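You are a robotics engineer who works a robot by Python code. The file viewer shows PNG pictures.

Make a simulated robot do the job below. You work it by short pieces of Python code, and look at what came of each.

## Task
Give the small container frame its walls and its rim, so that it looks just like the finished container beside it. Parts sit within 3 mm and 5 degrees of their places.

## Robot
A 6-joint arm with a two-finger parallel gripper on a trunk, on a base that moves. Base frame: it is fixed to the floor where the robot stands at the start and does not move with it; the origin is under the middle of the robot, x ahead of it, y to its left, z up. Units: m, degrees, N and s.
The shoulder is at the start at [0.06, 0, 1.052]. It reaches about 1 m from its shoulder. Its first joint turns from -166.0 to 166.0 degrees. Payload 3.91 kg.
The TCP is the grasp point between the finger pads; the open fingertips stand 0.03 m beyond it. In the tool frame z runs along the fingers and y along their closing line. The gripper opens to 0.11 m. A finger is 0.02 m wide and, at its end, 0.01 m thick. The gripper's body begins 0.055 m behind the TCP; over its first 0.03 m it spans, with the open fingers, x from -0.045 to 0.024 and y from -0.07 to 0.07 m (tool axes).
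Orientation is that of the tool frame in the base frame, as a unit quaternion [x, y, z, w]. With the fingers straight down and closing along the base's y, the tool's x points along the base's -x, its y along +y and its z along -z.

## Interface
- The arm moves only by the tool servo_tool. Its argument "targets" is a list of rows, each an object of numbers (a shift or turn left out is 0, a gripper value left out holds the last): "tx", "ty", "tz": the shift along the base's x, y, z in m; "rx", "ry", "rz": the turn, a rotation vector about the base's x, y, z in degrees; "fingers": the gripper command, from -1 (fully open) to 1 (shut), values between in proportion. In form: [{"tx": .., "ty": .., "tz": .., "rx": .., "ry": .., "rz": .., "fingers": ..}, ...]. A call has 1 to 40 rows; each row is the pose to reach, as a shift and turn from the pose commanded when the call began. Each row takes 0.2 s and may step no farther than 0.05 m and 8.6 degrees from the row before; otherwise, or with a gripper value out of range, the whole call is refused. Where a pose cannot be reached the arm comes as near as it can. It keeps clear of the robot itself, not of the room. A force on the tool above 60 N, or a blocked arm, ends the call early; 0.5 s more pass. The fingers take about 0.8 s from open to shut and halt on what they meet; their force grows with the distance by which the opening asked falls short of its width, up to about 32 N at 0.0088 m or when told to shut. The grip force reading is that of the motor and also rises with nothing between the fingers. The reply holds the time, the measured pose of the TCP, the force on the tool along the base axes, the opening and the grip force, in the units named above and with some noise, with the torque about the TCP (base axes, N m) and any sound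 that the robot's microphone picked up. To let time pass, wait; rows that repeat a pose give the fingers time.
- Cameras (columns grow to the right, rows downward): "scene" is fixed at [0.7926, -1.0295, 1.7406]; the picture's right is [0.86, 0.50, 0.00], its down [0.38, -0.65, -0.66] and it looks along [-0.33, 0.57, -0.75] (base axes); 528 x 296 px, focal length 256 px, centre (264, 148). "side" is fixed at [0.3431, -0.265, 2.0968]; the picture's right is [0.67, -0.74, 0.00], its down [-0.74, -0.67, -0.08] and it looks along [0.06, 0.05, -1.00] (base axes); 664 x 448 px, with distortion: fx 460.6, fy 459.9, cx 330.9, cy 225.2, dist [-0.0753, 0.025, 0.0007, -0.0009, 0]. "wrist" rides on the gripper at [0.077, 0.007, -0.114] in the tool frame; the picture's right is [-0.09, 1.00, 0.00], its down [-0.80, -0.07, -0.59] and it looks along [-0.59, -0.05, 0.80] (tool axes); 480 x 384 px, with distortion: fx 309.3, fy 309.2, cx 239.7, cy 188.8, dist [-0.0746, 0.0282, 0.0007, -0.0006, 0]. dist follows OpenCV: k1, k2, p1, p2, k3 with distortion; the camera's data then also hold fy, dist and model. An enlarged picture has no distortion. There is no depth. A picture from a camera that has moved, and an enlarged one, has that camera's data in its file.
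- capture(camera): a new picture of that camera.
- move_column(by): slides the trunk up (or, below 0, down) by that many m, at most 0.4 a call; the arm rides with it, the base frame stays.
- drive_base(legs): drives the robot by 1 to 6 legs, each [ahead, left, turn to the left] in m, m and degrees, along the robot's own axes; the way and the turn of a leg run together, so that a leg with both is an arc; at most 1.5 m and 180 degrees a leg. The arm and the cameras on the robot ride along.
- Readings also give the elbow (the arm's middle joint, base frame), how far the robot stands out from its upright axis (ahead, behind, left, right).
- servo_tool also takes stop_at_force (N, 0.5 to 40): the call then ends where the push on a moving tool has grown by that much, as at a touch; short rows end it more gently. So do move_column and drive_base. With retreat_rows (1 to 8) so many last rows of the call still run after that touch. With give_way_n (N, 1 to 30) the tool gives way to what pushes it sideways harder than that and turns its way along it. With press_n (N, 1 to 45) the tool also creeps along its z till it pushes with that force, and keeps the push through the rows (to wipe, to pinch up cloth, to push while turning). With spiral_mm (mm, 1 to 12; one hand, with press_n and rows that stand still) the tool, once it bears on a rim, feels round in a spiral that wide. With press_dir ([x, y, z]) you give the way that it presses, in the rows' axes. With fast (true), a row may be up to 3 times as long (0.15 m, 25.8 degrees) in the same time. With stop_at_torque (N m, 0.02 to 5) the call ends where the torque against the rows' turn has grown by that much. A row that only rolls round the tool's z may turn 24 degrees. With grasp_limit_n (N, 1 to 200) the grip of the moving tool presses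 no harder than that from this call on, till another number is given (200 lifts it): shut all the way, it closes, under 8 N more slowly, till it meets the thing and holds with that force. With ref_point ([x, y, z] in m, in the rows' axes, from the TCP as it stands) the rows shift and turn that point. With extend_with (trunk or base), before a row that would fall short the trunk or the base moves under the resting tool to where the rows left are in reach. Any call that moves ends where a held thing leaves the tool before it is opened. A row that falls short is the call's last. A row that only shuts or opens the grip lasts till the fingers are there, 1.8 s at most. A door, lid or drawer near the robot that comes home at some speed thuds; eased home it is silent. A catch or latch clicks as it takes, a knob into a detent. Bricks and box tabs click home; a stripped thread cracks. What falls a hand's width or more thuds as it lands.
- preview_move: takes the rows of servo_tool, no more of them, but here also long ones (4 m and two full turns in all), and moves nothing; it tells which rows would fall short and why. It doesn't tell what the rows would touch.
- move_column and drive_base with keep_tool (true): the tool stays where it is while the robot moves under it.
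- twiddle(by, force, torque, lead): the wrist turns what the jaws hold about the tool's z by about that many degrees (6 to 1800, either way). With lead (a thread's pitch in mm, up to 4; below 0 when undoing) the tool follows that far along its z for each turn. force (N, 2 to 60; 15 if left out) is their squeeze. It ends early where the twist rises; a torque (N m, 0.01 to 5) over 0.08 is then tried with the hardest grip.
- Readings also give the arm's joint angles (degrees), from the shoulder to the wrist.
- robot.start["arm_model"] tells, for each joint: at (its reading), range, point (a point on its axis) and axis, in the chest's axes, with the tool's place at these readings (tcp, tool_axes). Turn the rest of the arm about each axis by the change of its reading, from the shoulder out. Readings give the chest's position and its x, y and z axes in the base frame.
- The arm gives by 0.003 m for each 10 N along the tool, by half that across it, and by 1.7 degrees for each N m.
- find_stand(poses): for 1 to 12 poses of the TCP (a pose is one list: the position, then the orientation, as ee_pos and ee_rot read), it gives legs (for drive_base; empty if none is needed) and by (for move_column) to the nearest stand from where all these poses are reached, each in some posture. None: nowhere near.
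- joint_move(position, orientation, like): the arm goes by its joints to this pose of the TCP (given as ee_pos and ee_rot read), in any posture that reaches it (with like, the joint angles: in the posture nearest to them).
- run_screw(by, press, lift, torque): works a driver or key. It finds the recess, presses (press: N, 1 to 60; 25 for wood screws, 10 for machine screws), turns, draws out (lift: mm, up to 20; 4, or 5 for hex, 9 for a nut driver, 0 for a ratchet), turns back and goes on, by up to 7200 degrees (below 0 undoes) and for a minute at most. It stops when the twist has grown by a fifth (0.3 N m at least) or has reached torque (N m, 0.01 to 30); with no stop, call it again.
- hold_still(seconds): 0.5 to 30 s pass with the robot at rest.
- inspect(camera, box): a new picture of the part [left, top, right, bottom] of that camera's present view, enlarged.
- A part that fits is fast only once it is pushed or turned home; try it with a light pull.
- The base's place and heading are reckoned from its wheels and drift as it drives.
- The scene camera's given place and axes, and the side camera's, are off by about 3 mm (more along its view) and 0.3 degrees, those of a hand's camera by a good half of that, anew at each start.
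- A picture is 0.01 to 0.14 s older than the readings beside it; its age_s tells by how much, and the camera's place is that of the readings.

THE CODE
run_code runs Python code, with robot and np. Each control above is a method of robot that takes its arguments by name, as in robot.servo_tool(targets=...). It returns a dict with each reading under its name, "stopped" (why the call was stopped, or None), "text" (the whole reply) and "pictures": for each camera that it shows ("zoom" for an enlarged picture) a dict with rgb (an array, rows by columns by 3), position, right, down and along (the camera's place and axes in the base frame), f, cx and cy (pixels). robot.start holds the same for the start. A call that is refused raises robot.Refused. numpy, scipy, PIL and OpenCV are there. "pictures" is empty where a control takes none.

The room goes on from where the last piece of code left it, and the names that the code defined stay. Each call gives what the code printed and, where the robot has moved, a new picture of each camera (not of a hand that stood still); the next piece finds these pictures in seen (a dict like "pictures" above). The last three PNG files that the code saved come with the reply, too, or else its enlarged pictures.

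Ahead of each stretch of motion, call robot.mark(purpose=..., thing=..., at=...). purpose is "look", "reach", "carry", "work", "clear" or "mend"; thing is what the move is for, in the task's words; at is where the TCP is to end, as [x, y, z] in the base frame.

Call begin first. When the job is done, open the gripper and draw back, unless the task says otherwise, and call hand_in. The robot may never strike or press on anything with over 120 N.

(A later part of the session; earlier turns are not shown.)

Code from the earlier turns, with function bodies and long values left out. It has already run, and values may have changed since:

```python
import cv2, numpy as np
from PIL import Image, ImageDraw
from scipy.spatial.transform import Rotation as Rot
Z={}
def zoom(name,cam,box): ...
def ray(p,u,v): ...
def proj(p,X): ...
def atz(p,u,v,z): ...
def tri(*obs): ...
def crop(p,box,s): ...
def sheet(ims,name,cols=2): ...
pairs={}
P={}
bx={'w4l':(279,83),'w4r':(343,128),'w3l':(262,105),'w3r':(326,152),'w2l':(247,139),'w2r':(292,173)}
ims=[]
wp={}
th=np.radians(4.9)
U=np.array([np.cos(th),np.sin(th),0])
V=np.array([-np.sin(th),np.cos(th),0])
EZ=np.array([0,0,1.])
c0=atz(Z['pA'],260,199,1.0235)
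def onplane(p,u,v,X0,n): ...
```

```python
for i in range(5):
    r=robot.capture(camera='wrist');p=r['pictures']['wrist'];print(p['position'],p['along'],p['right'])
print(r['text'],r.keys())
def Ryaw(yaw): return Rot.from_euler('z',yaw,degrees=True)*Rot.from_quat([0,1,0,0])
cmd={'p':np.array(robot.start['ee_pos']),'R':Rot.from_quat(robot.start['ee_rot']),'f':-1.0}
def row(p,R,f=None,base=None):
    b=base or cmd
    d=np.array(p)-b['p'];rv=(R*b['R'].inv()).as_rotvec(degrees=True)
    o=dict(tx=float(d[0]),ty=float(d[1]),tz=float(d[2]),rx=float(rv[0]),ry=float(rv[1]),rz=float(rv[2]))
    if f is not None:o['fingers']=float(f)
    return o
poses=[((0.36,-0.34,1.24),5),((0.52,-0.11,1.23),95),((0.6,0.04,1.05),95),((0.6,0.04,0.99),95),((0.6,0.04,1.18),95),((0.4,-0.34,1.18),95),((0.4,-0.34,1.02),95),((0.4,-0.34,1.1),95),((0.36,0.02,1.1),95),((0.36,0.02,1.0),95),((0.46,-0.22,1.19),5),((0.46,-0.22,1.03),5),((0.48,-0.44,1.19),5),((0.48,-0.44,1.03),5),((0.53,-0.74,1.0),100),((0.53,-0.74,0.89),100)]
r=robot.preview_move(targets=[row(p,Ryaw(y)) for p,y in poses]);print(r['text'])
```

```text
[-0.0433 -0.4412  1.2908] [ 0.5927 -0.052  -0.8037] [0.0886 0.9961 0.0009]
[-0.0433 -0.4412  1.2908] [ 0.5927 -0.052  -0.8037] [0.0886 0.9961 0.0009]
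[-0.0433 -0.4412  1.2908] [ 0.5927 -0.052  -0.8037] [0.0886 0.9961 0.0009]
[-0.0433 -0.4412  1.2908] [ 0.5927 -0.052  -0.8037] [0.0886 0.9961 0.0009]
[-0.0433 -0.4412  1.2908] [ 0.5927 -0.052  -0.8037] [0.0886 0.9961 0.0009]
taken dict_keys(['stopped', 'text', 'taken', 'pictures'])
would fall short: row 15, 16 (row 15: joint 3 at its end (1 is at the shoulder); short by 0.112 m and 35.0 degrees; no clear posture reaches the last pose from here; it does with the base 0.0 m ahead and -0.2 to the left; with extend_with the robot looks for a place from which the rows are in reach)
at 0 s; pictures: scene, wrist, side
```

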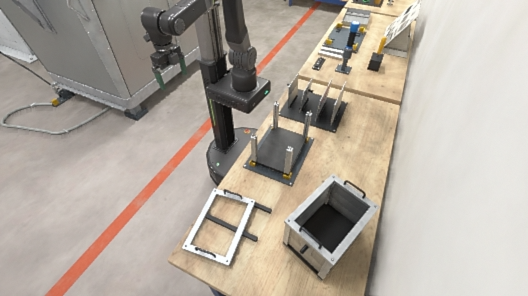

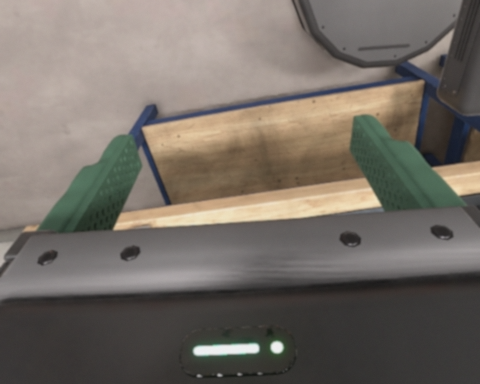

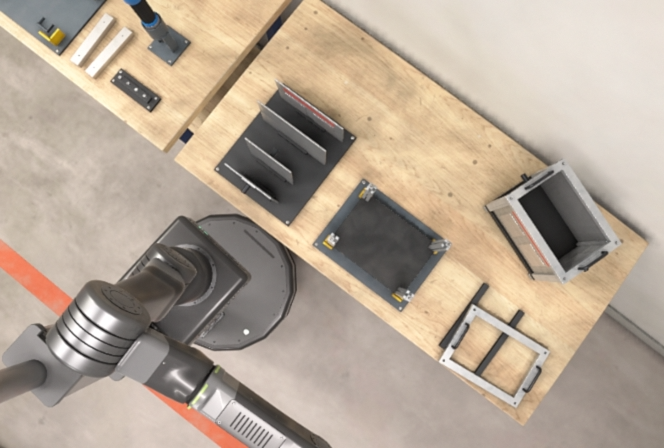

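```python
from scipy.spatial.transform import Slerp
LOG=[]
def path_rows(wps,vmax=0.042,wmax=7.5,blend=0.04,ease=True):
    """wps: list of (pos,R,fingers). Rounded polyline, eased in and out."""
    ps=[cmd['p']]+[np.array(w[0],float) for w in wps];Rs=[cmd['R']]+[w[1] for w in wps];fs=[cmd['f']]
    for w in wps: fs.append(fs[-1] if len(w)<3 or w[2] is None else w[2])
    L=[max(np.linalg.norm(ps[i+1]-ps[i])/vmax,np.degrees((Rs[i+1]*Rs[i].inv()).magnitude())/wmax,1e-3) for i in range(len(wps))]
    S=np.r_[0,np.cumsum(L)];sl=Slerp(S,Rot.concatenate(Rs));ps=np.array(ps)
    def pos(s):
        p=np.array([np.interp(s,S,ps[:,k]) for k in range(3)])
        for i in range(1,len(S)-1):
            b=min(blend/vmax,L[i-1]/2,L[i]/2)
            if abs(s-S[i])<b:
                t=(s-S[i]+b)/(2*b);a=ps[i]+(ps[i-1]-ps[i])*b/L[i-1];c=ps[i]+(ps[i+1]-ps[i])*b/L[i]
                p=(1-t)**2*a+2*t*(1-t)*ps[i]+t*t*c
        return p
    T=S[-1]
    if ease:
        n=max(2,int(np.ceil(T+1.6)));w=np.ones(n)
        for i,x in enumerate((0.4,0.8)):
            if i<n: w[i]=min(w[i],x);w[-1-i]=min(w[-1-i],x)
    else:
        n=max(1,int(np.ceil(T)));w=np.ones(n)
    ss=np.minimum(np.cumsum(w)/w.sum()*T,T)
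    return [row(pos(s),sl(s),np.interp(s,S,fs)) for s in ss],(ps[-1],Rs[-1],fs[-1])
def show(r):
    R=Rot.from_quat(r['ee_rot']);e=(R*cmd['R'].inv()).as_rotvec(degrees=True)
    print('t',r['time_s'],'stopped',r['stopped'],'pos',r['ee_pos'],'err mm',np.round((np.array(r['ee_pos'])-cmd['p'])*1000,1),'rot err',np.round(e,2),'F',r['wrist_force'],'M',r['moment'],'grip',r['grip_width'],r['finger_force'])
def go(wps,hold=0,vmax=0.042,wmax=7.5,blend=0.04,ease=True,**kw):
    rows,end=path_rows(wps,vmax,wmax,blend,ease)
    rows+= [dict(rows[-1]) for _ in range(hold)]
    r=robot.servo_tool(targets=rows,**kw);LOG.append(r)
    if r['stopped']:
        cmd.update(p=np.array(r['ee_pos']),R=Rot.from_quat(r['ee_rot']),f=end[2]);print(r['text'])
    else: cmd.update(p=end[0],R=end[1],f=end[2])
    show(r);return r
def fopen(w): return 1-2*w/0.11
robot.mark(purpose='reach',thing='long wall (passing over the container frame)',at=[0.36,-0.34,1.24])
r=go([((0.36,-0.34,1.24),Ryaw(10),-1)])
print(r['text'])
V1={c:robot.capture(camera=c)['pictures'][c] for c in ('wrist','side','scene')};V1r=r
```

```text
t 3.2 stopped None pos [0.3597, -0.34, 1.2412] err mm [-0.3  0.   1.2] rot err [-0.23 -0.02  0.1 ] F [0.1, -0.5, 0.6] M [-0.02, -0.02, -0.04] grip 0.1102 0.1
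time_s: 3.2
ee_pos: [0.3597, -0.34, 1.2412]
ee_rot: [-0.088, 0.996, -0.002, 0.0]
wrist_force: [0.1, -0.5, 0.6]
moment: [-0.02, -0.02, -0.04]
grip_width: 0.1102
finger_force: 0.1
joint angles: [40.2, 17.8, 0.0, 69.1, -0.2, 93.0, -50.3]
elbow: [0.1249, -0.0518, 1.4748]
joints allow a turn about the tool's z of: [220.0, -120.0]
trunk travel left (down, up): [-0.467, 0.073]
robot x, y, heading: [0.0018, -0.004, -0.1]
stands out: [0.449, 0.28, 0.28, 0.41]
chest position: [0.0004, -0.0014, 1.0515]
chest axes: [[1.0, 0.0, -0.0004], [0.0, 1.0, 0.0009], [0.0004, -0.0009, 1.0]]
at 3 s; pictures: scene, wrist, side
```

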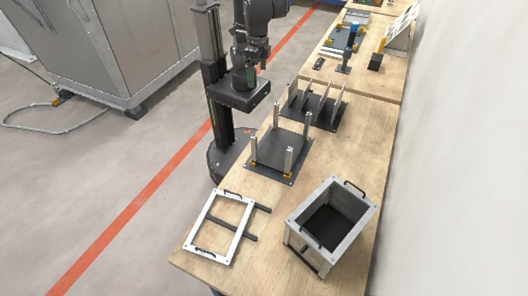

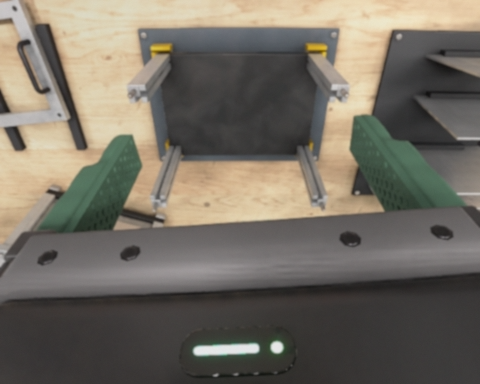

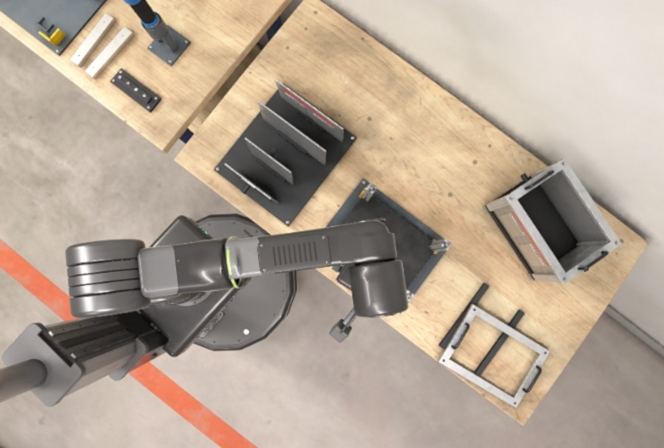

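```python
def zat(name,cam,X,half,ref=None):
    ref=ref or robot.capture(camera=cam)['pictures'][cam]
    u,v=proj(ref,X)[0];h,w=ref['rgb'].shape[:2]
    hw=half;hh=half*h/w
    b=[int(round(max(0,u-hw))),int(round(max(0,v-hh))),int(round(min(w,u+hw))),int(round(min(h,v+hh)))]
    return zoom(name,cam,b)
def im(n): return Image.fromarray(Z[n]['rgb'])
for k in 'ABCD': zat('v1'+k,'wrist',P['pin'+k]-EZ*0.012,20,V1['wrist'])
sheet([im('v1'+k) for k in 'DACB'],'a.png')
for k in 'ABCD': print(k,proj(Z['v1'+k],P['pin'+k]),Z['v1'+k]['position'],Z['v1'+k]['f'])
zoom('v1bD','wrist',[125,18,165,50]);zoom('v1bA','wrist',[312,18,352,50]);zoom('v1r1','wrist',[380,20,420,52]);zoom('v1r2','wrist',[338,175,378,207]);zoom('v1hA','wrist',[0,0,40,32]);zoom('v1hB','wrist',[40,98,80,130])
sheet([im(k) for k in ('v1bD','v1bA','v1r1','v1r2','v1hA','v1hB')],'b.png',3)
zoom('v1fl','wrist',[90,120,170,184]);zoom('v1fr','wrist',[325,100,405,164]);zat('v1sc','scene',cmd['p'],36,V1['scene'])
sheet([im(k) for k in ('v1fl','v1fr','v1sc')],'c.png',2)
```

```text
A [[276.4436 235.9168]] [ 0.2818 -0.3453  1.3556] 3546.1
B [[261.5252 260.8036]] [ 0.2818 -0.3453  1.3556] 3654.8
C [[215.6937 263.1038]] [ 0.2818 -0.3453  1.3556] 3647.1
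D [[204.7762 234.7294]] [ 0.2818 -0.3453  1.3556] 3546.1
at 3 s; pictures: a.png, b.png, c.png
```

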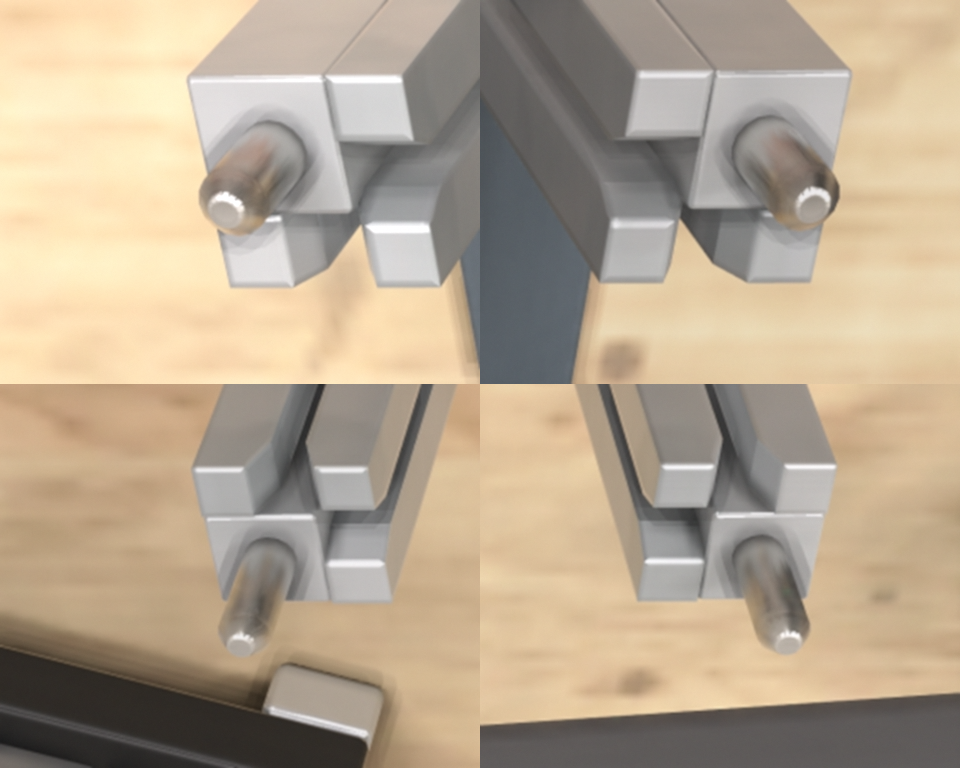

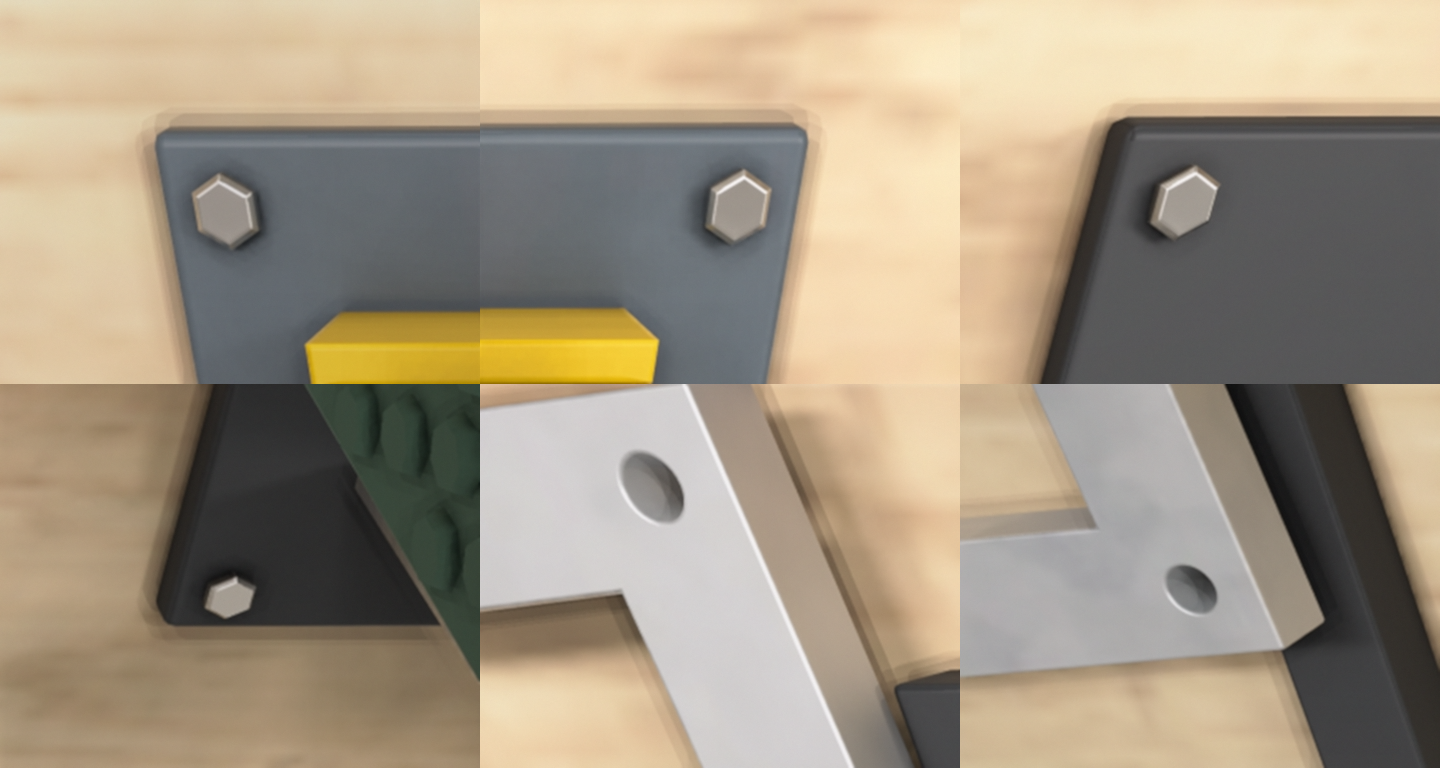

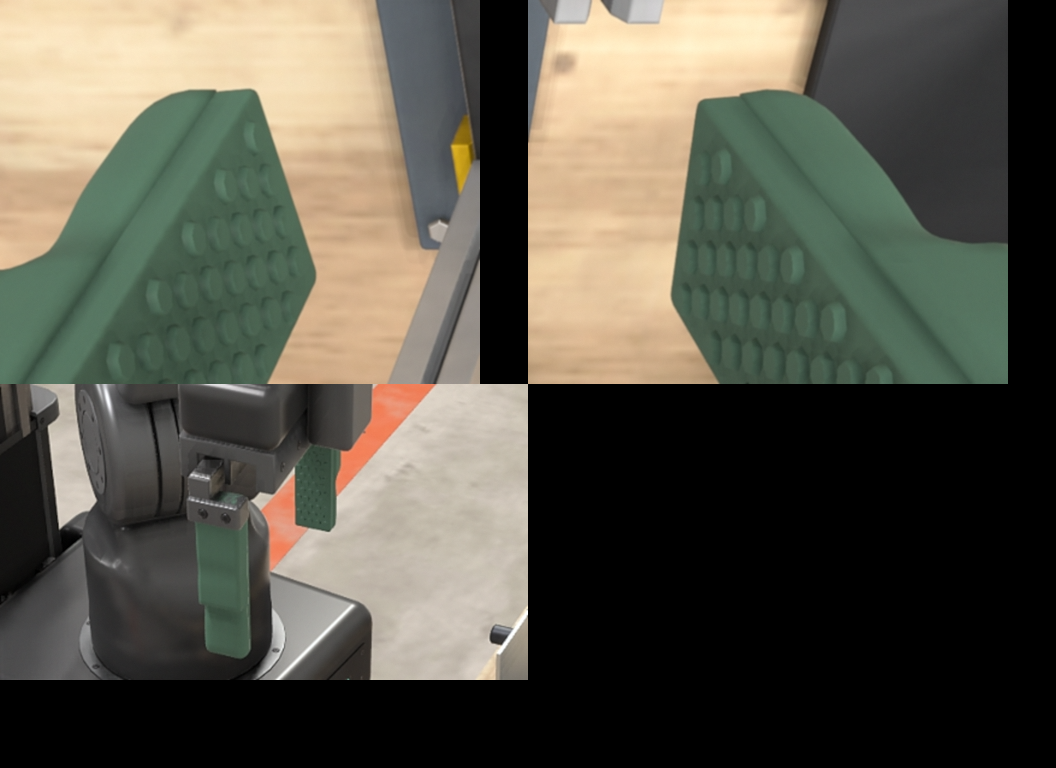

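```python
robot.mark(purpose='reach',thing='long wall',at=[0.53,-0.08,1.19])
r=go([((0.53,-0.08,1.19),Ryaw(95),-1)])
V2={c:robot.capture(camera=c)['pictures'][c] for c in ('wrist','side','scene')};V2r=r
print(r['text'])
ks=['w1r','w2r','w3r','w4r','w1l','w2l','w3l','w4l']
for k in ks:
    print(k,proj(V2['wrist'],P[k]))
```

```text
t 6.8 stopped None pos [0.5305, -0.0798, 1.1924] err mm [0.5 0.2 2.4] rot err [-0.   -0.    0.03] F [-0.1, 0.1, 0.0] M [-0.03, 0.01, -0.01] grip 0.1102 0.0
time_s: 6.8
ee_pos: [0.5305, -0.0798, 1.1924]
ee_rot: [0.737, -0.675, 0.0, 0.0]
wrist_force: [-0.1, 0.1, 0.0]
moment: [-0.03, 0.01, -0.01]
grip_width: 0.1102
finger_force: 0.0
joint angles: [1.8, 22.1, 0.0, 71.4, 0.1, 86.4, -96.9]
elbow: [0.1748, -0.0044, 1.4704]
joints allow a turn about the tool's z of: [270.0, -70.0]
trunk travel left (down, up): [-0.467, 0.073]
robot x, y, heading: [0.0018, -0.004, -0.1]
stands out: [0.601, 0.28, 0.28, 0.28]
chest position: [0.0, -0.0009, 1.0529]
chest axes: [[1.0, 0.0, -0.0009], [0.0, 1.0, 0.0002], [0.0009, -0.0002, 1.0]]
w1r [[403.1272  91.0254]]
w2r [[326.4902  95.7009]]
w3r [[234.2963  68.9666]]
w4r [[164.5692  75.8136]]
w1l [[378.5548 197.4774]]
w2l [[317.5345 201.488 ]]
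w3l [[249.1801 225.2801]]
w4l [[199.4779 228.3957]]
at 7 s; pictures: scene, wrist, side
```

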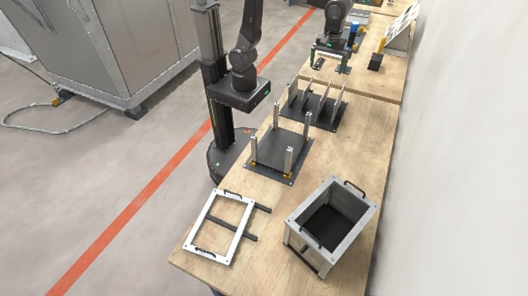

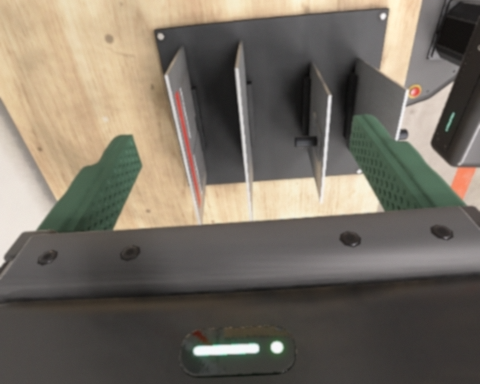

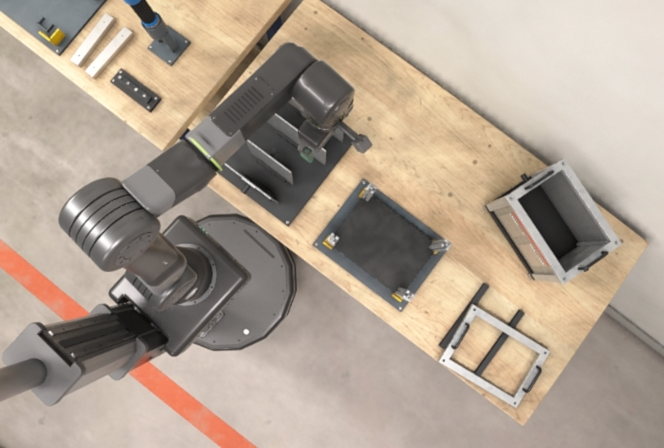

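```python
zoom('v2w1','wrist',[380,72,425,108]);zoom('v2w2','wrist',[298,58,348,102]);zoom('v2w3','wrist',[215,36,265,80]);zoom('v2w4','wrist',[150,28,210,84])
zoom('v2w2l','wrist',[302,180,342,212]);zoom('v2w34l','wrist',[185,195,265,235])
sheet([im(k) for k in ('v2w1','v2w2','v2w3','v2w4','v2w2l','v2w34l')],'a.png',3)
zoom('v2b1','wrist',[363,2,403,34]);zoom('v2b2','wrist',[338,155,378,187]);zoom('v2k','wrist',[285,120,335,160]);zoom('v2w1b','wrist',[340,45,380,77])
sheet([im(k) for k in ('v2b1','v2b2','v2k','v2w1b')],'b.png',2)
zat('v2sc','scene',cmd['p'],30,V2['scene']);zat('v2sd','side',cmd['p'],40,V2['side'])
sheet([im(k) for k in ('v2sc','v2sd')],'c.png',2)
def tool(r):
    # tool pose from the wrist camera's data (finer than the rounded quaternion)
    return np.array(r['ee_pos']),Rot.from_quat(r['ee_rot'])
for Vv,rr in ((robot.start['pictures'],robot.start),(V1,V1r),(V2,V2r)):
    p,R=tool(rr);w=Vv['wrist'];print(R.inv().apply(w['position']-p),R.inv().apply(w['right']),R.inv().apply(w['along']))
```

```text
[ 0.0773  0.0065 -0.1151] [-0.0866  0.9963  0.0009] [-0.5944 -0.0524  0.8024]
[ 0.0777  0.008  -0.1144] [-0.0871  0.9963 -0.003 ] [-0.5908 -0.0492  0.8053]
[ 0.0764  0.0052 -0.1135] [-0.0868  0.9962 -0.0011] [-0.5927 -0.0506  0.8038]
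at 7 s; pictures: a.png, b.png, c.png
```

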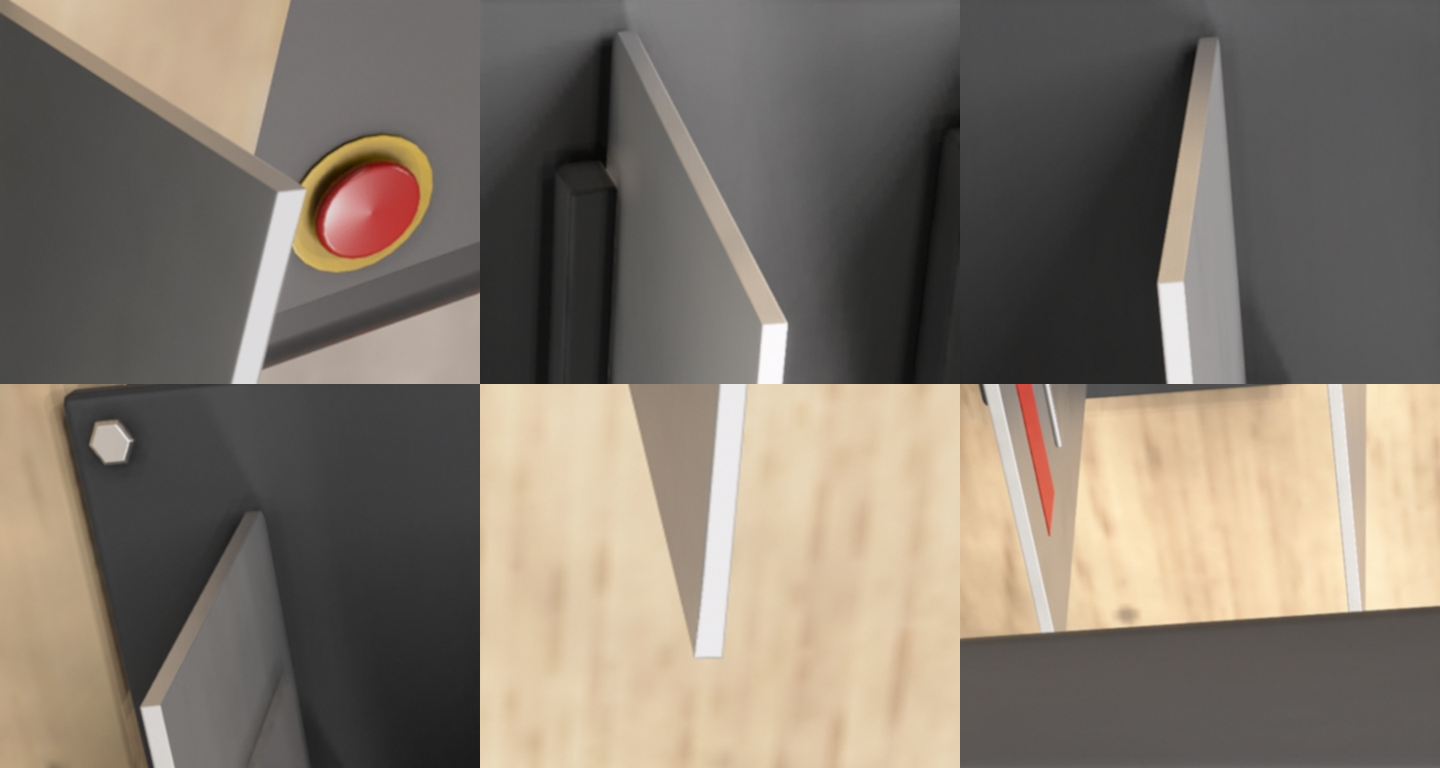

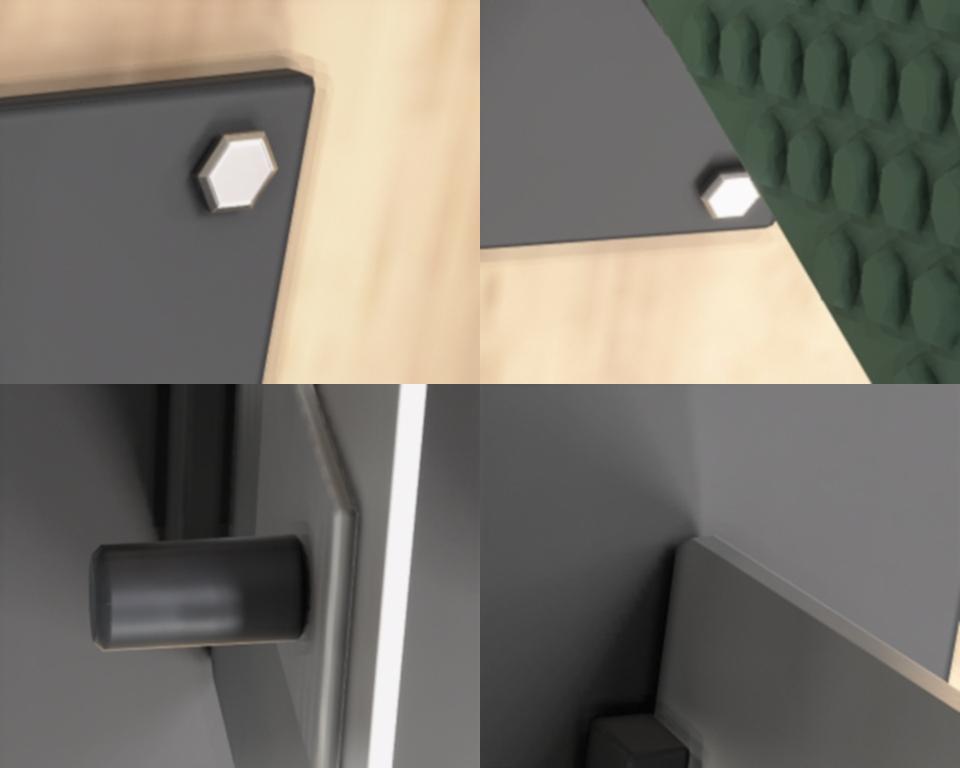

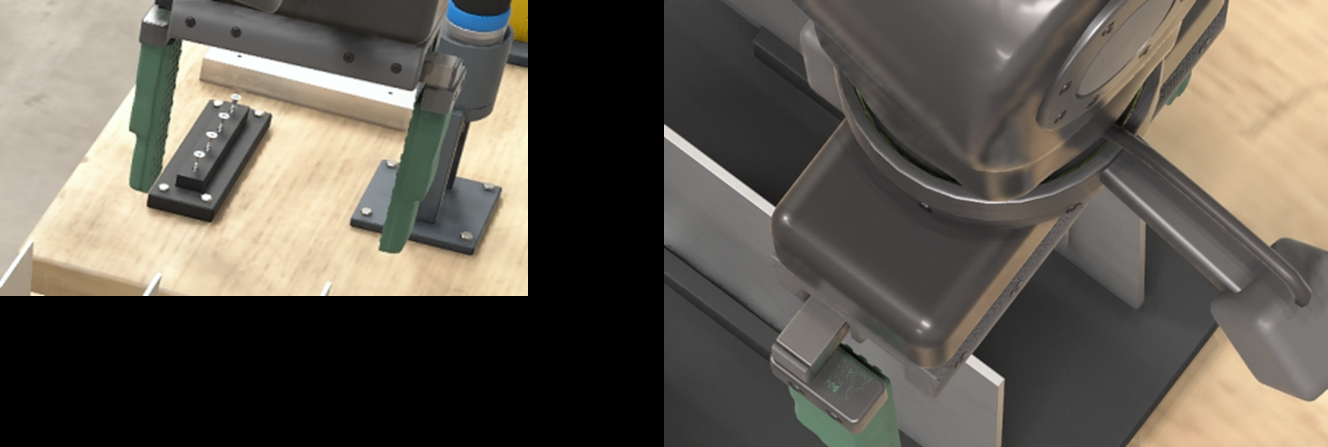

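```python
print(V2r['pictures'].keys())
for k in V2r['pictures']: print(k,V2r['pictures'][k]['position'],V2r['pictures'][k]['along'])
print(V2['wrist']['position'],V2['wrist']['along'],Z['v2w1']['position'],Z['v2w1']['along'],Z['v2w1b']['position'])
for i in range(3):
    r=robot.hold_still(seconds=0.5);w=robot.capture(camera='wrist')['pictures']['wrist']
    print(r['time_s'],r['ee_pos'],r['ee_rot'],r['wrist_force'],r['moment'],r['joint angles'],w['position'],w['along'],w['right'])
```

```text
dict_keys([])
[ 0.532  -0.1564  1.3059] [-0.0015  0.5949 -0.8038] [ 0.532  -0.1564  1.3059] [-0.0015  0.5949 -0.8038] [ 0.532  -0.1564  1.3059]
7.3 [0.5306, -0.0798, 1.1923] [0.737, -0.675, 0.0, 0.0] [0.6, 0.1, -0.2] [-0.01, -0.02, -0.03] [1.8, 22.1, 0.0, 71.4, 0.1, 86.4, -96.9] [ 0.5321 -0.1564  1.3058] [-0.0016  0.5948 -0.8038] [-1.     -0.0009  0.0012]
7.8 [0.5305, -0.0798, 1.1923] [0.737, -0.675, 0.0, 0.0] [0.3, -0.2, -0.5] [0.03, -0.02, -0.01] [1.8, 22.1, 0.0, 71.4, 0.1, 86.4, -96.9] [ 0.532  -0.1564  1.3058] [-0.0016  0.5948 -0.8039] [-1.     -0.0009  0.0012]
8.3 [0.5305, -0.0798, 1.1923] [0.737, -0.675, 0.0, 0.0] [0.8, -0.5, -0.1] [0.0, -0.01, 0.01] [1.8, 22.1, 0.0, 71.4, 0.1, 86.4, -96.9] [ 0.532  -0.1564  1.3058] [-0.0015  0.5948 -0.8038] [-1.     -0.0009  0.0012]
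at 8 s; pictures: scene, wrist, side
```

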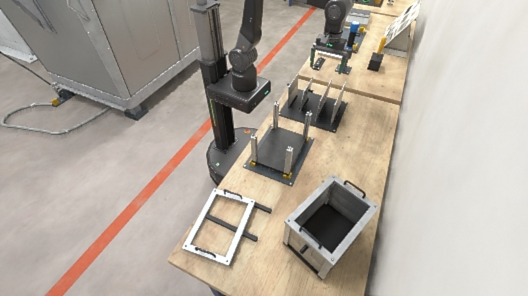

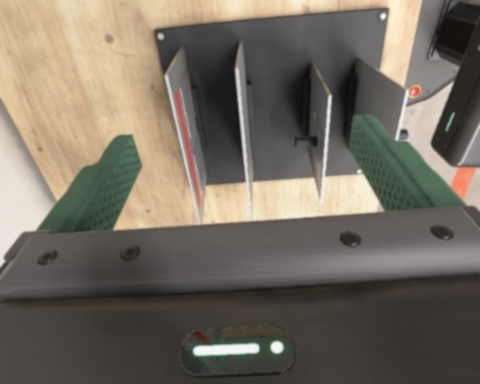

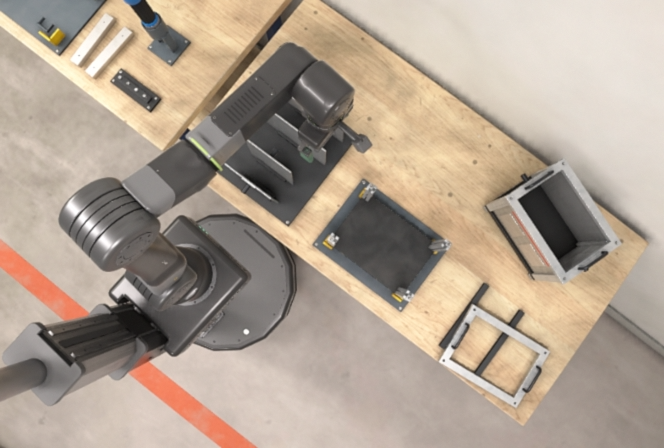

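```python
from scipy.optimize import least_squares
OBS=[]
def ob(pt,z,u,v,s=1.5): OBS.append((pt,z,u,v,s))
for k,(a,b) in pairs.items():
    if k.startswith('c') or k.startswith('bar'): continue
    ob(k,*a);ob(k,*b,s=2.0)
for k,(a,b) in wp.items():
    if k.startswith('k'): continue
    ob(k,*a,s=2.5 if k.endswith('b') else 1.2);ob(k,*b,s=2.5 if k.endswith('b') else 1.5)
ob('cA','pA',260,199,2);ob('cB','pB',1023-664,90,2);ob('cC','pC',1187-664,620-447,2);ob('cD','pD',419,776-447,2)
ob('cB','sB',838-528,103,2);ob('cC','sC',830-528,471-296,2);ob('cD','sD',211,432-296,2)
ob('pinD','v1D',226,211);ob('pinA','v1A',332,206);ob('pinC','v1C',240,262);ob('pinB','v1B',308,261)
ob('cD','v1D',188,76,2);ob('cA','v1A',371,69,2)
ob('kD','v1D',351,213,2);ob('kA','v1A',208,209,2);ob('kC','v1C',315,130,2);ob('kB','v1B',235,129,2)
ob('kA','pA',369,183,2);ob('kB','pB',1037-664,205,2);ob('kC','pC',1074-664,635-447,2);ob('kD','pD',403,668-447,2)
ob('bD','v1bD',225,211);ob('bA','v1bA',259,206);ob('rNR','v1r1',224,202);ob('rFR','v1r2',230,215);ob('hA','v1hA',172,103);ob('hB','v1hB',231,205)
ob('bA','pA',97,270);ob('bD','pD',280,866-447);ob('rFR','w4r',1143-664,343);ob('rNL','w1l',93,168);ob('rNR','rack_side2',433,412,1)
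ob('rNR','sA',306,267,2);ob('rFR','c4',960-528,338-296);ob('bA','fr_scene',192,149,1)
ob('w1r','v2w1',291,190);ob('w2r','v2w2',295,323);ob('w2rb','v2w2',147,33,2.5);ob('w3r','v2w3',211,282);ob('w3rb','v2w3',248,38,2.5)
ob('w4r','v2w4',151,322);ob('w4rb','v2w4',253,127,2.5);ob('rFR','v2w4',111,58);ob('w2l','v2w2l',228,273);ob('rNR','v2b1',240,170);ob('rNL','v2b2',252,195);ob('w1rb','v2w1b',224,153,2.5)
FING=[('v1fl',253,90,0,-1),('v1fl',316,277,1,-1),('v1fr',172,100,0,1),('v1fr',143,298,1,1)]
VIEW={'v1':V1r,'v2':V2r}
SIDE0=robot.start['pictures']['side'];SCENE0=robot.start['pictures']['scene']
def camkind(p):
    if np.linalg.norm(p['position']-SIDE0['position'])<1e-3:return 'side'
    if np.linalg.norm(p['position']-SCENE0['position'])<1e-3:return 'scene'
    return 'wrist'
def camR(p): return Rot.from_matrix(np.stack([p['right'],p['down'],p['along']],1))
M_t=np.array([0.0771,0.0066,-0.1143]);_r=np.array([-0.0868,0.9962,-0.001]);_a=np.array([-0.5926,-0.0507,0.8039])
M_R=Rot.from_matrix(np.stack([_r,np.cross(_a,_r),_a],1))
def setcam(p,pos,R):
    q=dict(p);m=R.as_matrix();q.update(position=pos,right=m[:,0],down=m[:,1],along=m[:,2]);return q
def corr(p,e,pos=None,R=None):
    R=camR(p) if R is None else R;pos=p['position'] if pos is None else pos
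    return setcam(p,pos+R.apply(e[:3]),R*Rot.from_rotvec(e[3:]))
def bundle(mode,sv=(0.0001,0.02),verbose=True):
    pts=sorted({o[0] for o in OBS});views=sorted(VIEW)
    X0=np.array([tri(*[(Z[o[1]],o[2],o[3]) for o in OBS if o[0]==k])[0] for k in pts])
    nc=18+6*len(views)
    def cams(x):
        C={}
        for z in {o[1] for o in OBS}:
            p=Z[z];k=camkind(p)
            if k=='side':C[z]=corr(p,x[0:6])
            elif k=='scene':C[z]=corr(p,x[6:12])
            else:
                vn=max([v for v in views if z.startswith(v)],key=len);i=views.index(vn);e=x[12:18]+x[18+6*i:24+6*i]
                if mode=='cam':C[z]=corr(p,e)
                else:
                    tp,tR=tool(VIEW[vn]);C[z]=corr(p,e,tp+tR.apply(M_t),tR*M_R)
        return C
    def res(x,parts=False):
        C=cams(x);X=dict(zip(pts,x[nc+6:].reshape(-1,3)));r=[]
        for k,z,u,v,s in OBS: r+=list((proj(C[z],X[k])[0]-(u,v))/s)
        n1=len(r)
        for i in (0,6): r+=list(x[i:i+3]/np.array([.003,.003,.005]))+list(x[i+3:i+6]/np.radians(.3))
        r+=list(x[12:15]/np.array([.0017,.0017,.003]))+list(x[15:18]/np.radians(.17))
        for i in range(len(views)): r+=list(x[18+6*i:21+6*i]/sv[0])+list(x[21+6*i:24+6*i]/np.radians(sv[1]))
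        for grp,s in ((['pin'+k for k in 'ABCD'],1e-4),(['c'+k for k in 'ABCD']+['k'+k for k in 'ABCD'],1e-4),([w+e for w in('w1','w2','w3','w4') for e in 'lr'],1.5e-4),(['bA','bD'],1e-4),(['rNR','rFR','rNL'],1e-4),([w+'rb' for w in('w1','w2','w3','w4')],2e-4)):
            zz=np.array([X[k][2] for k in grp]);r+=list((zz-zz.mean())/s)
        fp=x[nc:nc+6]
        for z,u,v,j,sg in FING:
            c=corr(Z[z],x[12:18],M_t,M_R);Xf=np.array([(0.0095,-0.0095)[j]+fp[j]+fp[3],sg*(0.0551+fp[2]),0.0295+fp[4]])
            r+=list((proj(c,Xf)[0]-(u,v))/3)
        r+=list(fp/np.array([4e-4,4e-4,7e-4,1e-4,7e-4,1]))
        return (np.array(r),n1) if parts else np.array(r)
    x0=np.r_[np.zeros(nc+6),X0.ravel()]
    s=least_squares(res,x0,x_scale=1e-3,loss='soft_l1',f_scale=2)
    x=s.x;r,n1=res(x,True);X=dict(zip(pts,x[nc+6:].reshape(-1,3)))
    if verbose:
        print(mode,'cost',round(s.cost,1),'img',round((r[:n1]**2).sum()/2,1))
        for i,n in enumerate(['side','scene','mount']+views):print(' ',n,np.round(x[6*i:6*i+3]*1000,2),np.round(np.degrees(x[6*i+3:6*i+6]),3))
        print('  fing',x[nc:nc+5]*1000)
        for i,o in enumerate(OBS):
            if np.abs(r[2*i:2*i+2]).max()>2.2:print('  out',o,np.round(r[2*i:2*i+2],1))
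    return x,X
xa,Xa=bundle('cam');xb,Xb=bundle('ee')
for k in Xa: print(k,Xa[k],np.round((Xb[k]-Xa[k])*1000,1))
```

```text
cam cost 510.1 img 17475.9
  side [-2.54 -1.33  0.97] [0.048 0.073 0.042]
  scene [-0.84  1.41  1.44] [ 0.15   0.029 -0.302]
  mount [-1.46  0.7   3.85] [-0.047 -0.065  0.157]
  v1 [-0.01 -0.01  0.01] [ 0.004 -0.007  0.002]
  v2 [-0.    0.02 -0.01] [-0.005  0.006 -0.001]
  fing [ 0.026  -0.0432  0.2861 -0.0011 -0.1569]
  out ('kD', 'pD', 403, 221, 2) [-0.6 -3.7]
  out ('rFR', 'c4', 432, 42, 1.5) [-71.7 172.5]
ee cost 511.8 img 17459.9
  side [-2.18 -0.38  1.67] [ 0.007  0.121 -0.041]
  scene [-0.47  0.28  1.66] [ 0.182 -0.056 -0.351]
  mount [-1.73  1.13  1.51] [0.054 0.016 0.134]
  v1 [ 0.   -0.   -0.01] [ 0.005 -0.003  0.01 ]
  v2 [-0.01 -0.01 -0.  ] [-0.003  0.004 -0.01 ]
  fing [ 0.2702 -0.0251  1.1104  0.0145 -0.0216]
  out ('kD', 'pD', 403, 221, 2) [-0.6 -3.7]
  out ('rFR', 'c4', 432, 42, 1.5) [-71.9 172.3]
bA [ 0.3547 -0.2002  0.8566] [-0.4 -2.6  4.3]
bD [ 0.3797 -0.4817  0.8566] [-0.1 -1.4  4.3]
cA [ 0.3779 -0.2196  1.0238] [-0.6 -2.3  3.4]
cB [ 0.5472 -0.2048  1.0238] [-1.2 -2.1  3.4]
cC [ 0.5683 -0.4439  1.0238] [-0.9 -1.2  3.4]
cD [ 0.3991 -0.4587  1.0238] [-0.2 -1.3  3.4]
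hA [ 0.3535 -0.6562  0.8716] [ 0.3 -0.8  4.1]
hB [ 0.5067 -0.6266  0.8803] [-0.3 -0.7  4.1]
hC [ 0.5498 -0.8489  0.8695] [-0.2  0.1  4.3]
hD [ 0.3968 -0.8782  0.8613] [ 0.4 -0.   4.4]
iA [ 0.3653 -0.6643  0.8715] [ 0.2 -0.8  4.2]
iB [ 0.4989 -0.6385  0.879 ] [-0.3 -0.7  4.1]
iC [ 0.5386 -0.8408  0.8694] [-0.2  0.   4.3]
iD [ 0.405  -0.8668  0.8625] [ 0.4 -0.1  4.3]
kA [ 0.3918 -0.2309  1.0238] [-0.6 -2.2  3.4]
kB [ 0.5355 -0.2183  1.0238] [-1.1 -2.   3.4]
kC [ 0.5546 -0.4323  1.0238] [-0.8 -1.2  3.4]
kD [ 0.4106 -0.4453  1.0238] [-0.3 -1.4  3.4]
oA [ 0.3423 -0.6487  0.8716] [ 0.2 -0.9  4.2]
oB [ 0.5145 -0.6152  0.8806] [-0.4 -0.8  4.1]
oC [ 0.5615 -0.8564  0.8699] [-0.2  0.1  4.3]
oD [ 0.3891 -0.8892  0.8602] [ 0.5 -0.   4.4]
pinA [ 0.3853 -0.2258  1.0402] [-0.6 -2.2  3.3]
pinB [ 0.5411 -0.212   1.0402] [-1.2 -2.   3.3]
pinC [ 0.5609 -0.4376  1.0402] [-0.8 -1.2  3.3]
pinD [ 0.4052 -0.4512  1.0402] [-0.3 -1.3  3.3]
rFR [ 0.6381 -0.0767  0.8581] [-1.9 -2.8  4.5]
rNL [0.3251 0.1392 0.858 ] [-0.7 -4.3  4.5]
rNR [ 0.3462 -0.1025  0.858 ] [-0.6 -3.2  4.5]
w1l [0.3479 0.0914 0.9942] [-0.8 -3.8  3.9]
w1r [ 0.3603 -0.0508  0.9942] [-0.7 -3.   3.9]
w1rb [ 0.368  -0.0503  0.8591] [-0.8 -3.3  4.6]
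w2l [0.4278 0.0986 0.9942] [-1.1 -3.7  3.9]
w2r [ 0.4404 -0.0439  0.9942] [-1.  -3.   3.9]
w2rb [ 0.4325 -0.0444  0.8591] [-1.  -3.3  4.6]
w3l [0.5172 0.1415 0.9942] [-1.7 -3.8  3.9]
w3r [ 0.536  -0.0706  0.9942] [-1.4 -2.7  3.9]
w3rb [ 0.5309 -0.0712  0.8591] [-1.4 -3.   4.6]
w4l [0.5869 0.1476 0.9942] [-2.  -3.7  3.9]
w4r [ 0.6057 -0.0644  0.9942] [-1.7 -2.7  3.9]
w4rb [ 0.6107 -0.0642  0.8591] [-1.8 -2.9  4.6]
at 8 s; pictures: none, as the robot has not moved
```

```python
OBS[:]=[o for o in OBS if not (o[0]=='rFR' and o[1]=='c4') and not (o[0]=='kD' and o[1]=='pD')]
xa,Xa=bundle('cam');xb,Xb=bundle('ee')
Xm={k:(Xa[k]+Xb[k])/2 for k in Xa}
d=(Xm['pinA']+Xm['pinB']-Xm['pinC']-Xm['pinD']);YAW=np.degrees(np.arctan2(-d[0],d[1]));print('frame yaw',YAW)
U=np.array([np.cos(np.radians(YAW)),np.sin(np.radians(YAW)),0]);V=np.cross(EZ,U)
W={}
for w in ('w1','w2','w3','w4'):
    l,r_,b=Xm[w+'l'],Xm[w+'r'],Xm[w+'rb'];c=(l+r_)/2+U*((b-r_)@U);W[w]=c;d=l-r_
    print(w,c,np.linalg.norm(d),np.degrees(np.arctan2(-d[0],d[1])),np.linalg.norm(r_-b))
for s in ('pin','c','k','h'): print(s,[round(1000*np.linalg.norm(Xa[s+a]-Xa[s+b]),2) for a,b in ('AB','DC','AD','BC')])
g=W['w4'].copy();g[2]=0.986
RL=Ryaw(90+YAW)
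robot.mark(purpose='reach',thing='long wall',at=g.tolist())
r=go([(g+EZ*0.085,RL,fopen(0.04)),(g,RL,fopen(0.036))],vmax=0.036)
V3={c:robot.capture(camera=c)['pictures'][c] for c in ('wrist','side','scene')};V3r=r
```

```text
cam cost 23.0 img 20.1
  side [-2.84 -1.22  0.47] [0.052 0.092 0.027]
  scene [-1.58  1.11  0.17] [ 0.103  0.072 -0.361]
  mount [-1.36  0.7   4.05] [-0.033 -0.089  0.128]
  v1 [-0.   -0.01  0.02] [ 0.004 -0.006  0.001]
  v2 [ 0.    0.01 -0.01] [-0.005  0.006 -0.001]
  fing [ 0.0187 -0.033   0.2307 -0.0009 -0.1243]
ee cost 24.7 img 20.7
  side [-2.48 -0.28  1.18] [ 0.01   0.14  -0.057]
  scene [-1.18 -0.01  0.4 ] [ 0.135 -0.014 -0.411]
  mount [-1.64  1.12  1.72] [ 0.069 -0.008  0.104]
  v1 [ 0.01 -0.   -0.01] [ 0.005 -0.003  0.009]
  v2 [-0.01 -0.01 -0.  ] [-0.003  0.003 -0.011]
  fing [ 0.2631 -0.0128  1.0495  0.0149  0.0069]
frame yaw 5.109369304552764
w1 [0.3614 0.0194 0.9957] 0.14247678594979893 5.061360884966114 0.13515853111767412
w2 [0.4258 0.0251 0.9957] 0.14278385514741349 5.069514535534524 0.13515352302297493
w3 [0.5209 0.0335 0.9957] 0.2126019511836427 5.112054890186068 0.13503070058566927
w4 [0.6006 0.0406 0.9957] 0.2124876319560754 5.136560016678344 0.1350251535888415
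pin [np.float64(156.49), np.float64(156.4), np.float64(226.44), np.float64(226.58)]
c [np.float64(170.15), np.float64(169.89), np.float64(240.16), np.float64(240.23)]
k [np.float64(144.37), np.float64(144.51), np.float64(215.13), np.float64(214.91)]
h [np.float64(156.5), np.float64(156.22), np.float64(226.71), np.float64(226.91)]
t 10.9 stopped None pos [0.5992, 0.0405, 0.9851] err mm [-1.4 -0.1 -0.9] rot err [ 0.25 -0.23 -0.  ] F [-0.6, 0.1, 0.8] M [0.02, -0.01, -0.03] grip 0.0359 0.1
at 11 s; pictures: scene, wrist, side
```

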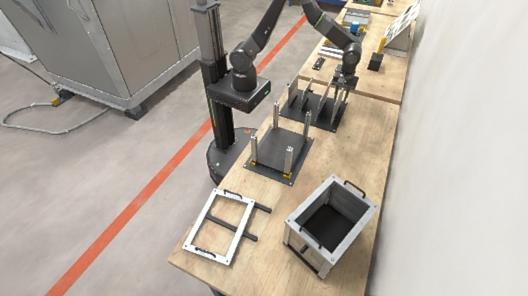

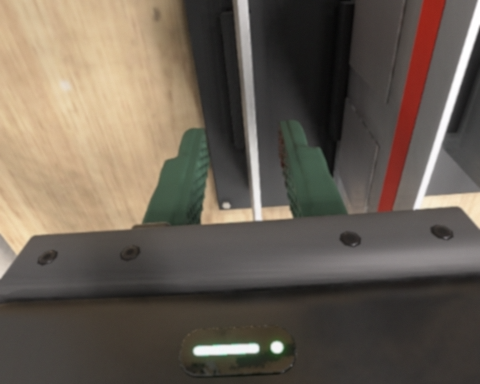

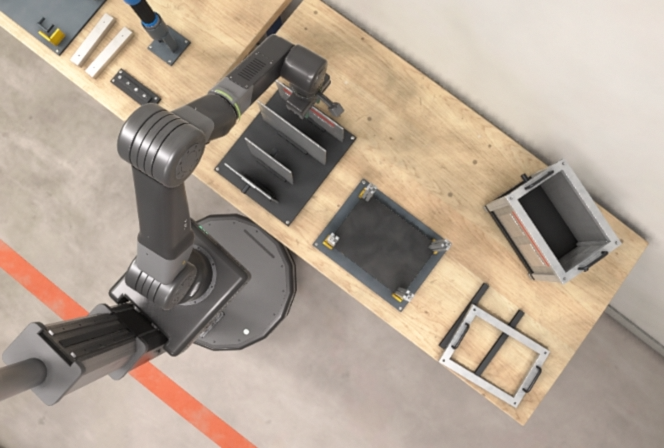

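```python
zoom('v3b','wrist',[205,185,265,233]);zoom('v3t','wrist',[215,0,275,48]);zoom('v3f','wrist',[180,100,310,204])
zat('v3sc','scene',cmd['p']-EZ*0.02,26,V3['scene'])
sheet([im(k) for k in ('v3b','v3t','v3f','v3sc')],'a.png',2)
p,R=tool(V3r);w=V3['wrist'];print(R.inv().apply(w['position']-p),R.inv().apply(w['right']),R.inv().apply(w['along']));print(V3r['text'])
```

```text
[ 0.0779  0.0067 -0.1157] [-0.0878  0.9961 -0.0008] [-0.5925 -0.0516  0.8039]
time_s: 10.9
ee_pos: [0.5992, 0.0405, 0.9851]
ee_rot: [0.738, -0.675, 0.0, -0.003]
wrist_force: [-0.6, 0.1, 0.8]
moment: [0.02, -0.01, -0.03]
grip_width: 0.0359
finger_force: 0.1
joint angles: [-11.1, 41.0, 0.0, 77.9, 0.3, 60.8, -84.2]
elbow: [0.2965, 0.0457, 1.409]
joints allow a turn about the tool's z of: [250.0, -80.0]
trunk travel left (down, up): [-0.467, 0.073]
robot x, y, heading: [0.0018, -0.004, -0.1]
stands out: [0.658, 0.28, 0.28, 0.28]
chest position: [0.0005, -0.0004, 1.0529]
chest axes: [[1.0, 0.0, -0.0013], [0.0, 1.0, -0.0003], [0.0013, 0.0003, 1.0]]
at 11 s; pictures: a.png
```

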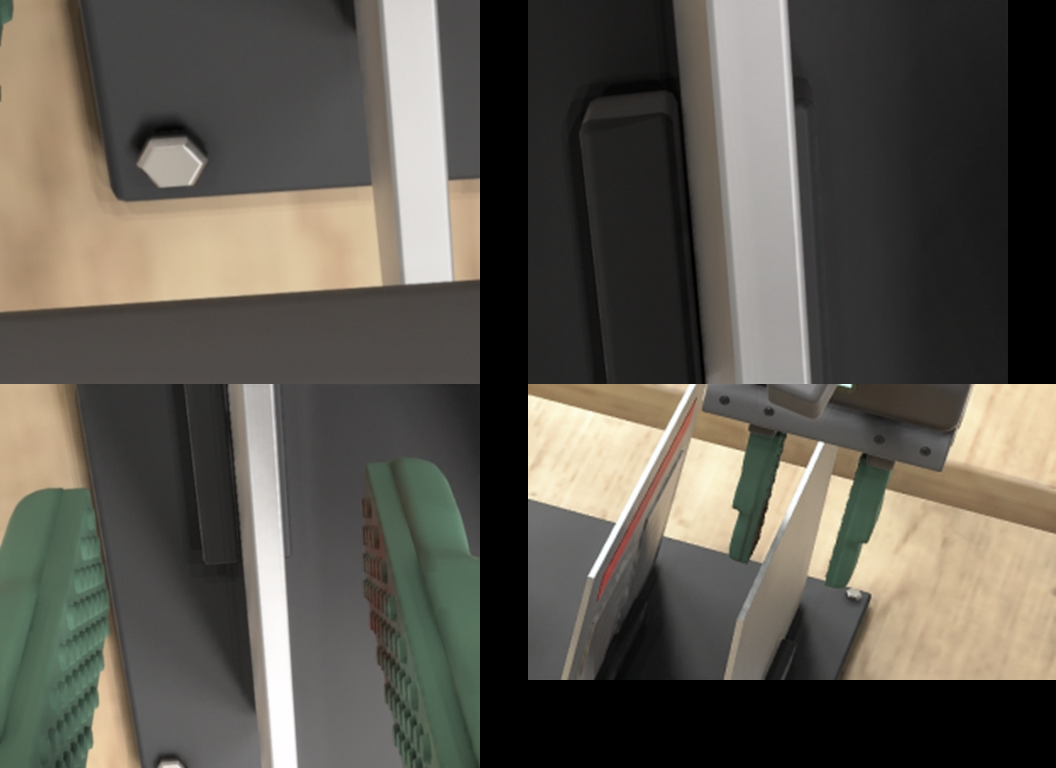

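```python
def wcam(p,x,mode,r=None):
    if mode=='cam':return corr(p,x[12:18])
    tp,tR=tool(r);return corr(p,x[12:18],tp+tR.apply(M_t),tR*M_R)
def tcam(p,x): return corr(p,x[12:18],M_t,M_R)   # camera in tool frame
for mode,x,X in (('cam',xa,Xa),('ee',xb,Xb)):
    rFL=X['rFR']+X['rNL']-X['rNR']
    print(mode,'bolt pred',proj(wcam(Z['v3b'],x,mode,V3r),rFL),'seen 171,161')
    for z,u,v in (('v3b',427,283),('v3t',747-528,0)):
        q=atz(wcam(Z[z],x,mode,V3r),u,v,X['w4r'][2]);print('  wall top off (u mm)',round((q-X['w4r'])@U*1000,2),'tool',atz(tcam(Z[z],x),u,v,-0.009))
    c=corr(Z['v3sc'],x[6:12]);p,R=tool(V3r)
    print('  tips ee',proj(c,[p+R.apply([0.01,s*0.018,0.03]) for s in (1,-1)]))
    Rc=camR(V3['wrist'])*M_R.inv();pc=V3['wrist']['position']-Rc.apply(M_t)
    print('  tips cam',proj(c,[pc+Rc.apply([0.01,s*0.018,0.03]) for s in (1,-1)]))
crop(Z['v3sc'],(180,100,360,230),5).save('a.png')
```

```text
cam bolt pred [[152.9972 161.3416]] seen 171,161
  wall top off (u mm) -2.4 tool [-0.0196  0.0051 -0.009 ]
  wall top off (u mm) -2.62 tool [ 0.0663  0.0052 -0.009 ]
  tips ee [[215.8127 178.3578]
 [289.0349 198.1798]]
  tips cam [[216.0349 176.9098]
 [289.3357 196.7726]]
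ee bolt pred [[163.5957 162.378 ]] seen 171,161
  wall top off (u mm) -0.57 tool [-0.0202  0.0051 -0.009 ]
  wall top off (u mm) -0.59 tool [ 0.0674  0.0051 -0.009 ]
  tips ee [[219.6486 182.5217]
 [292.9212 202.4138]]
  tips cam [[219.8711 181.076 ]
 [293.2225 201.0089]]
at 11 s; pictures: a.png
```

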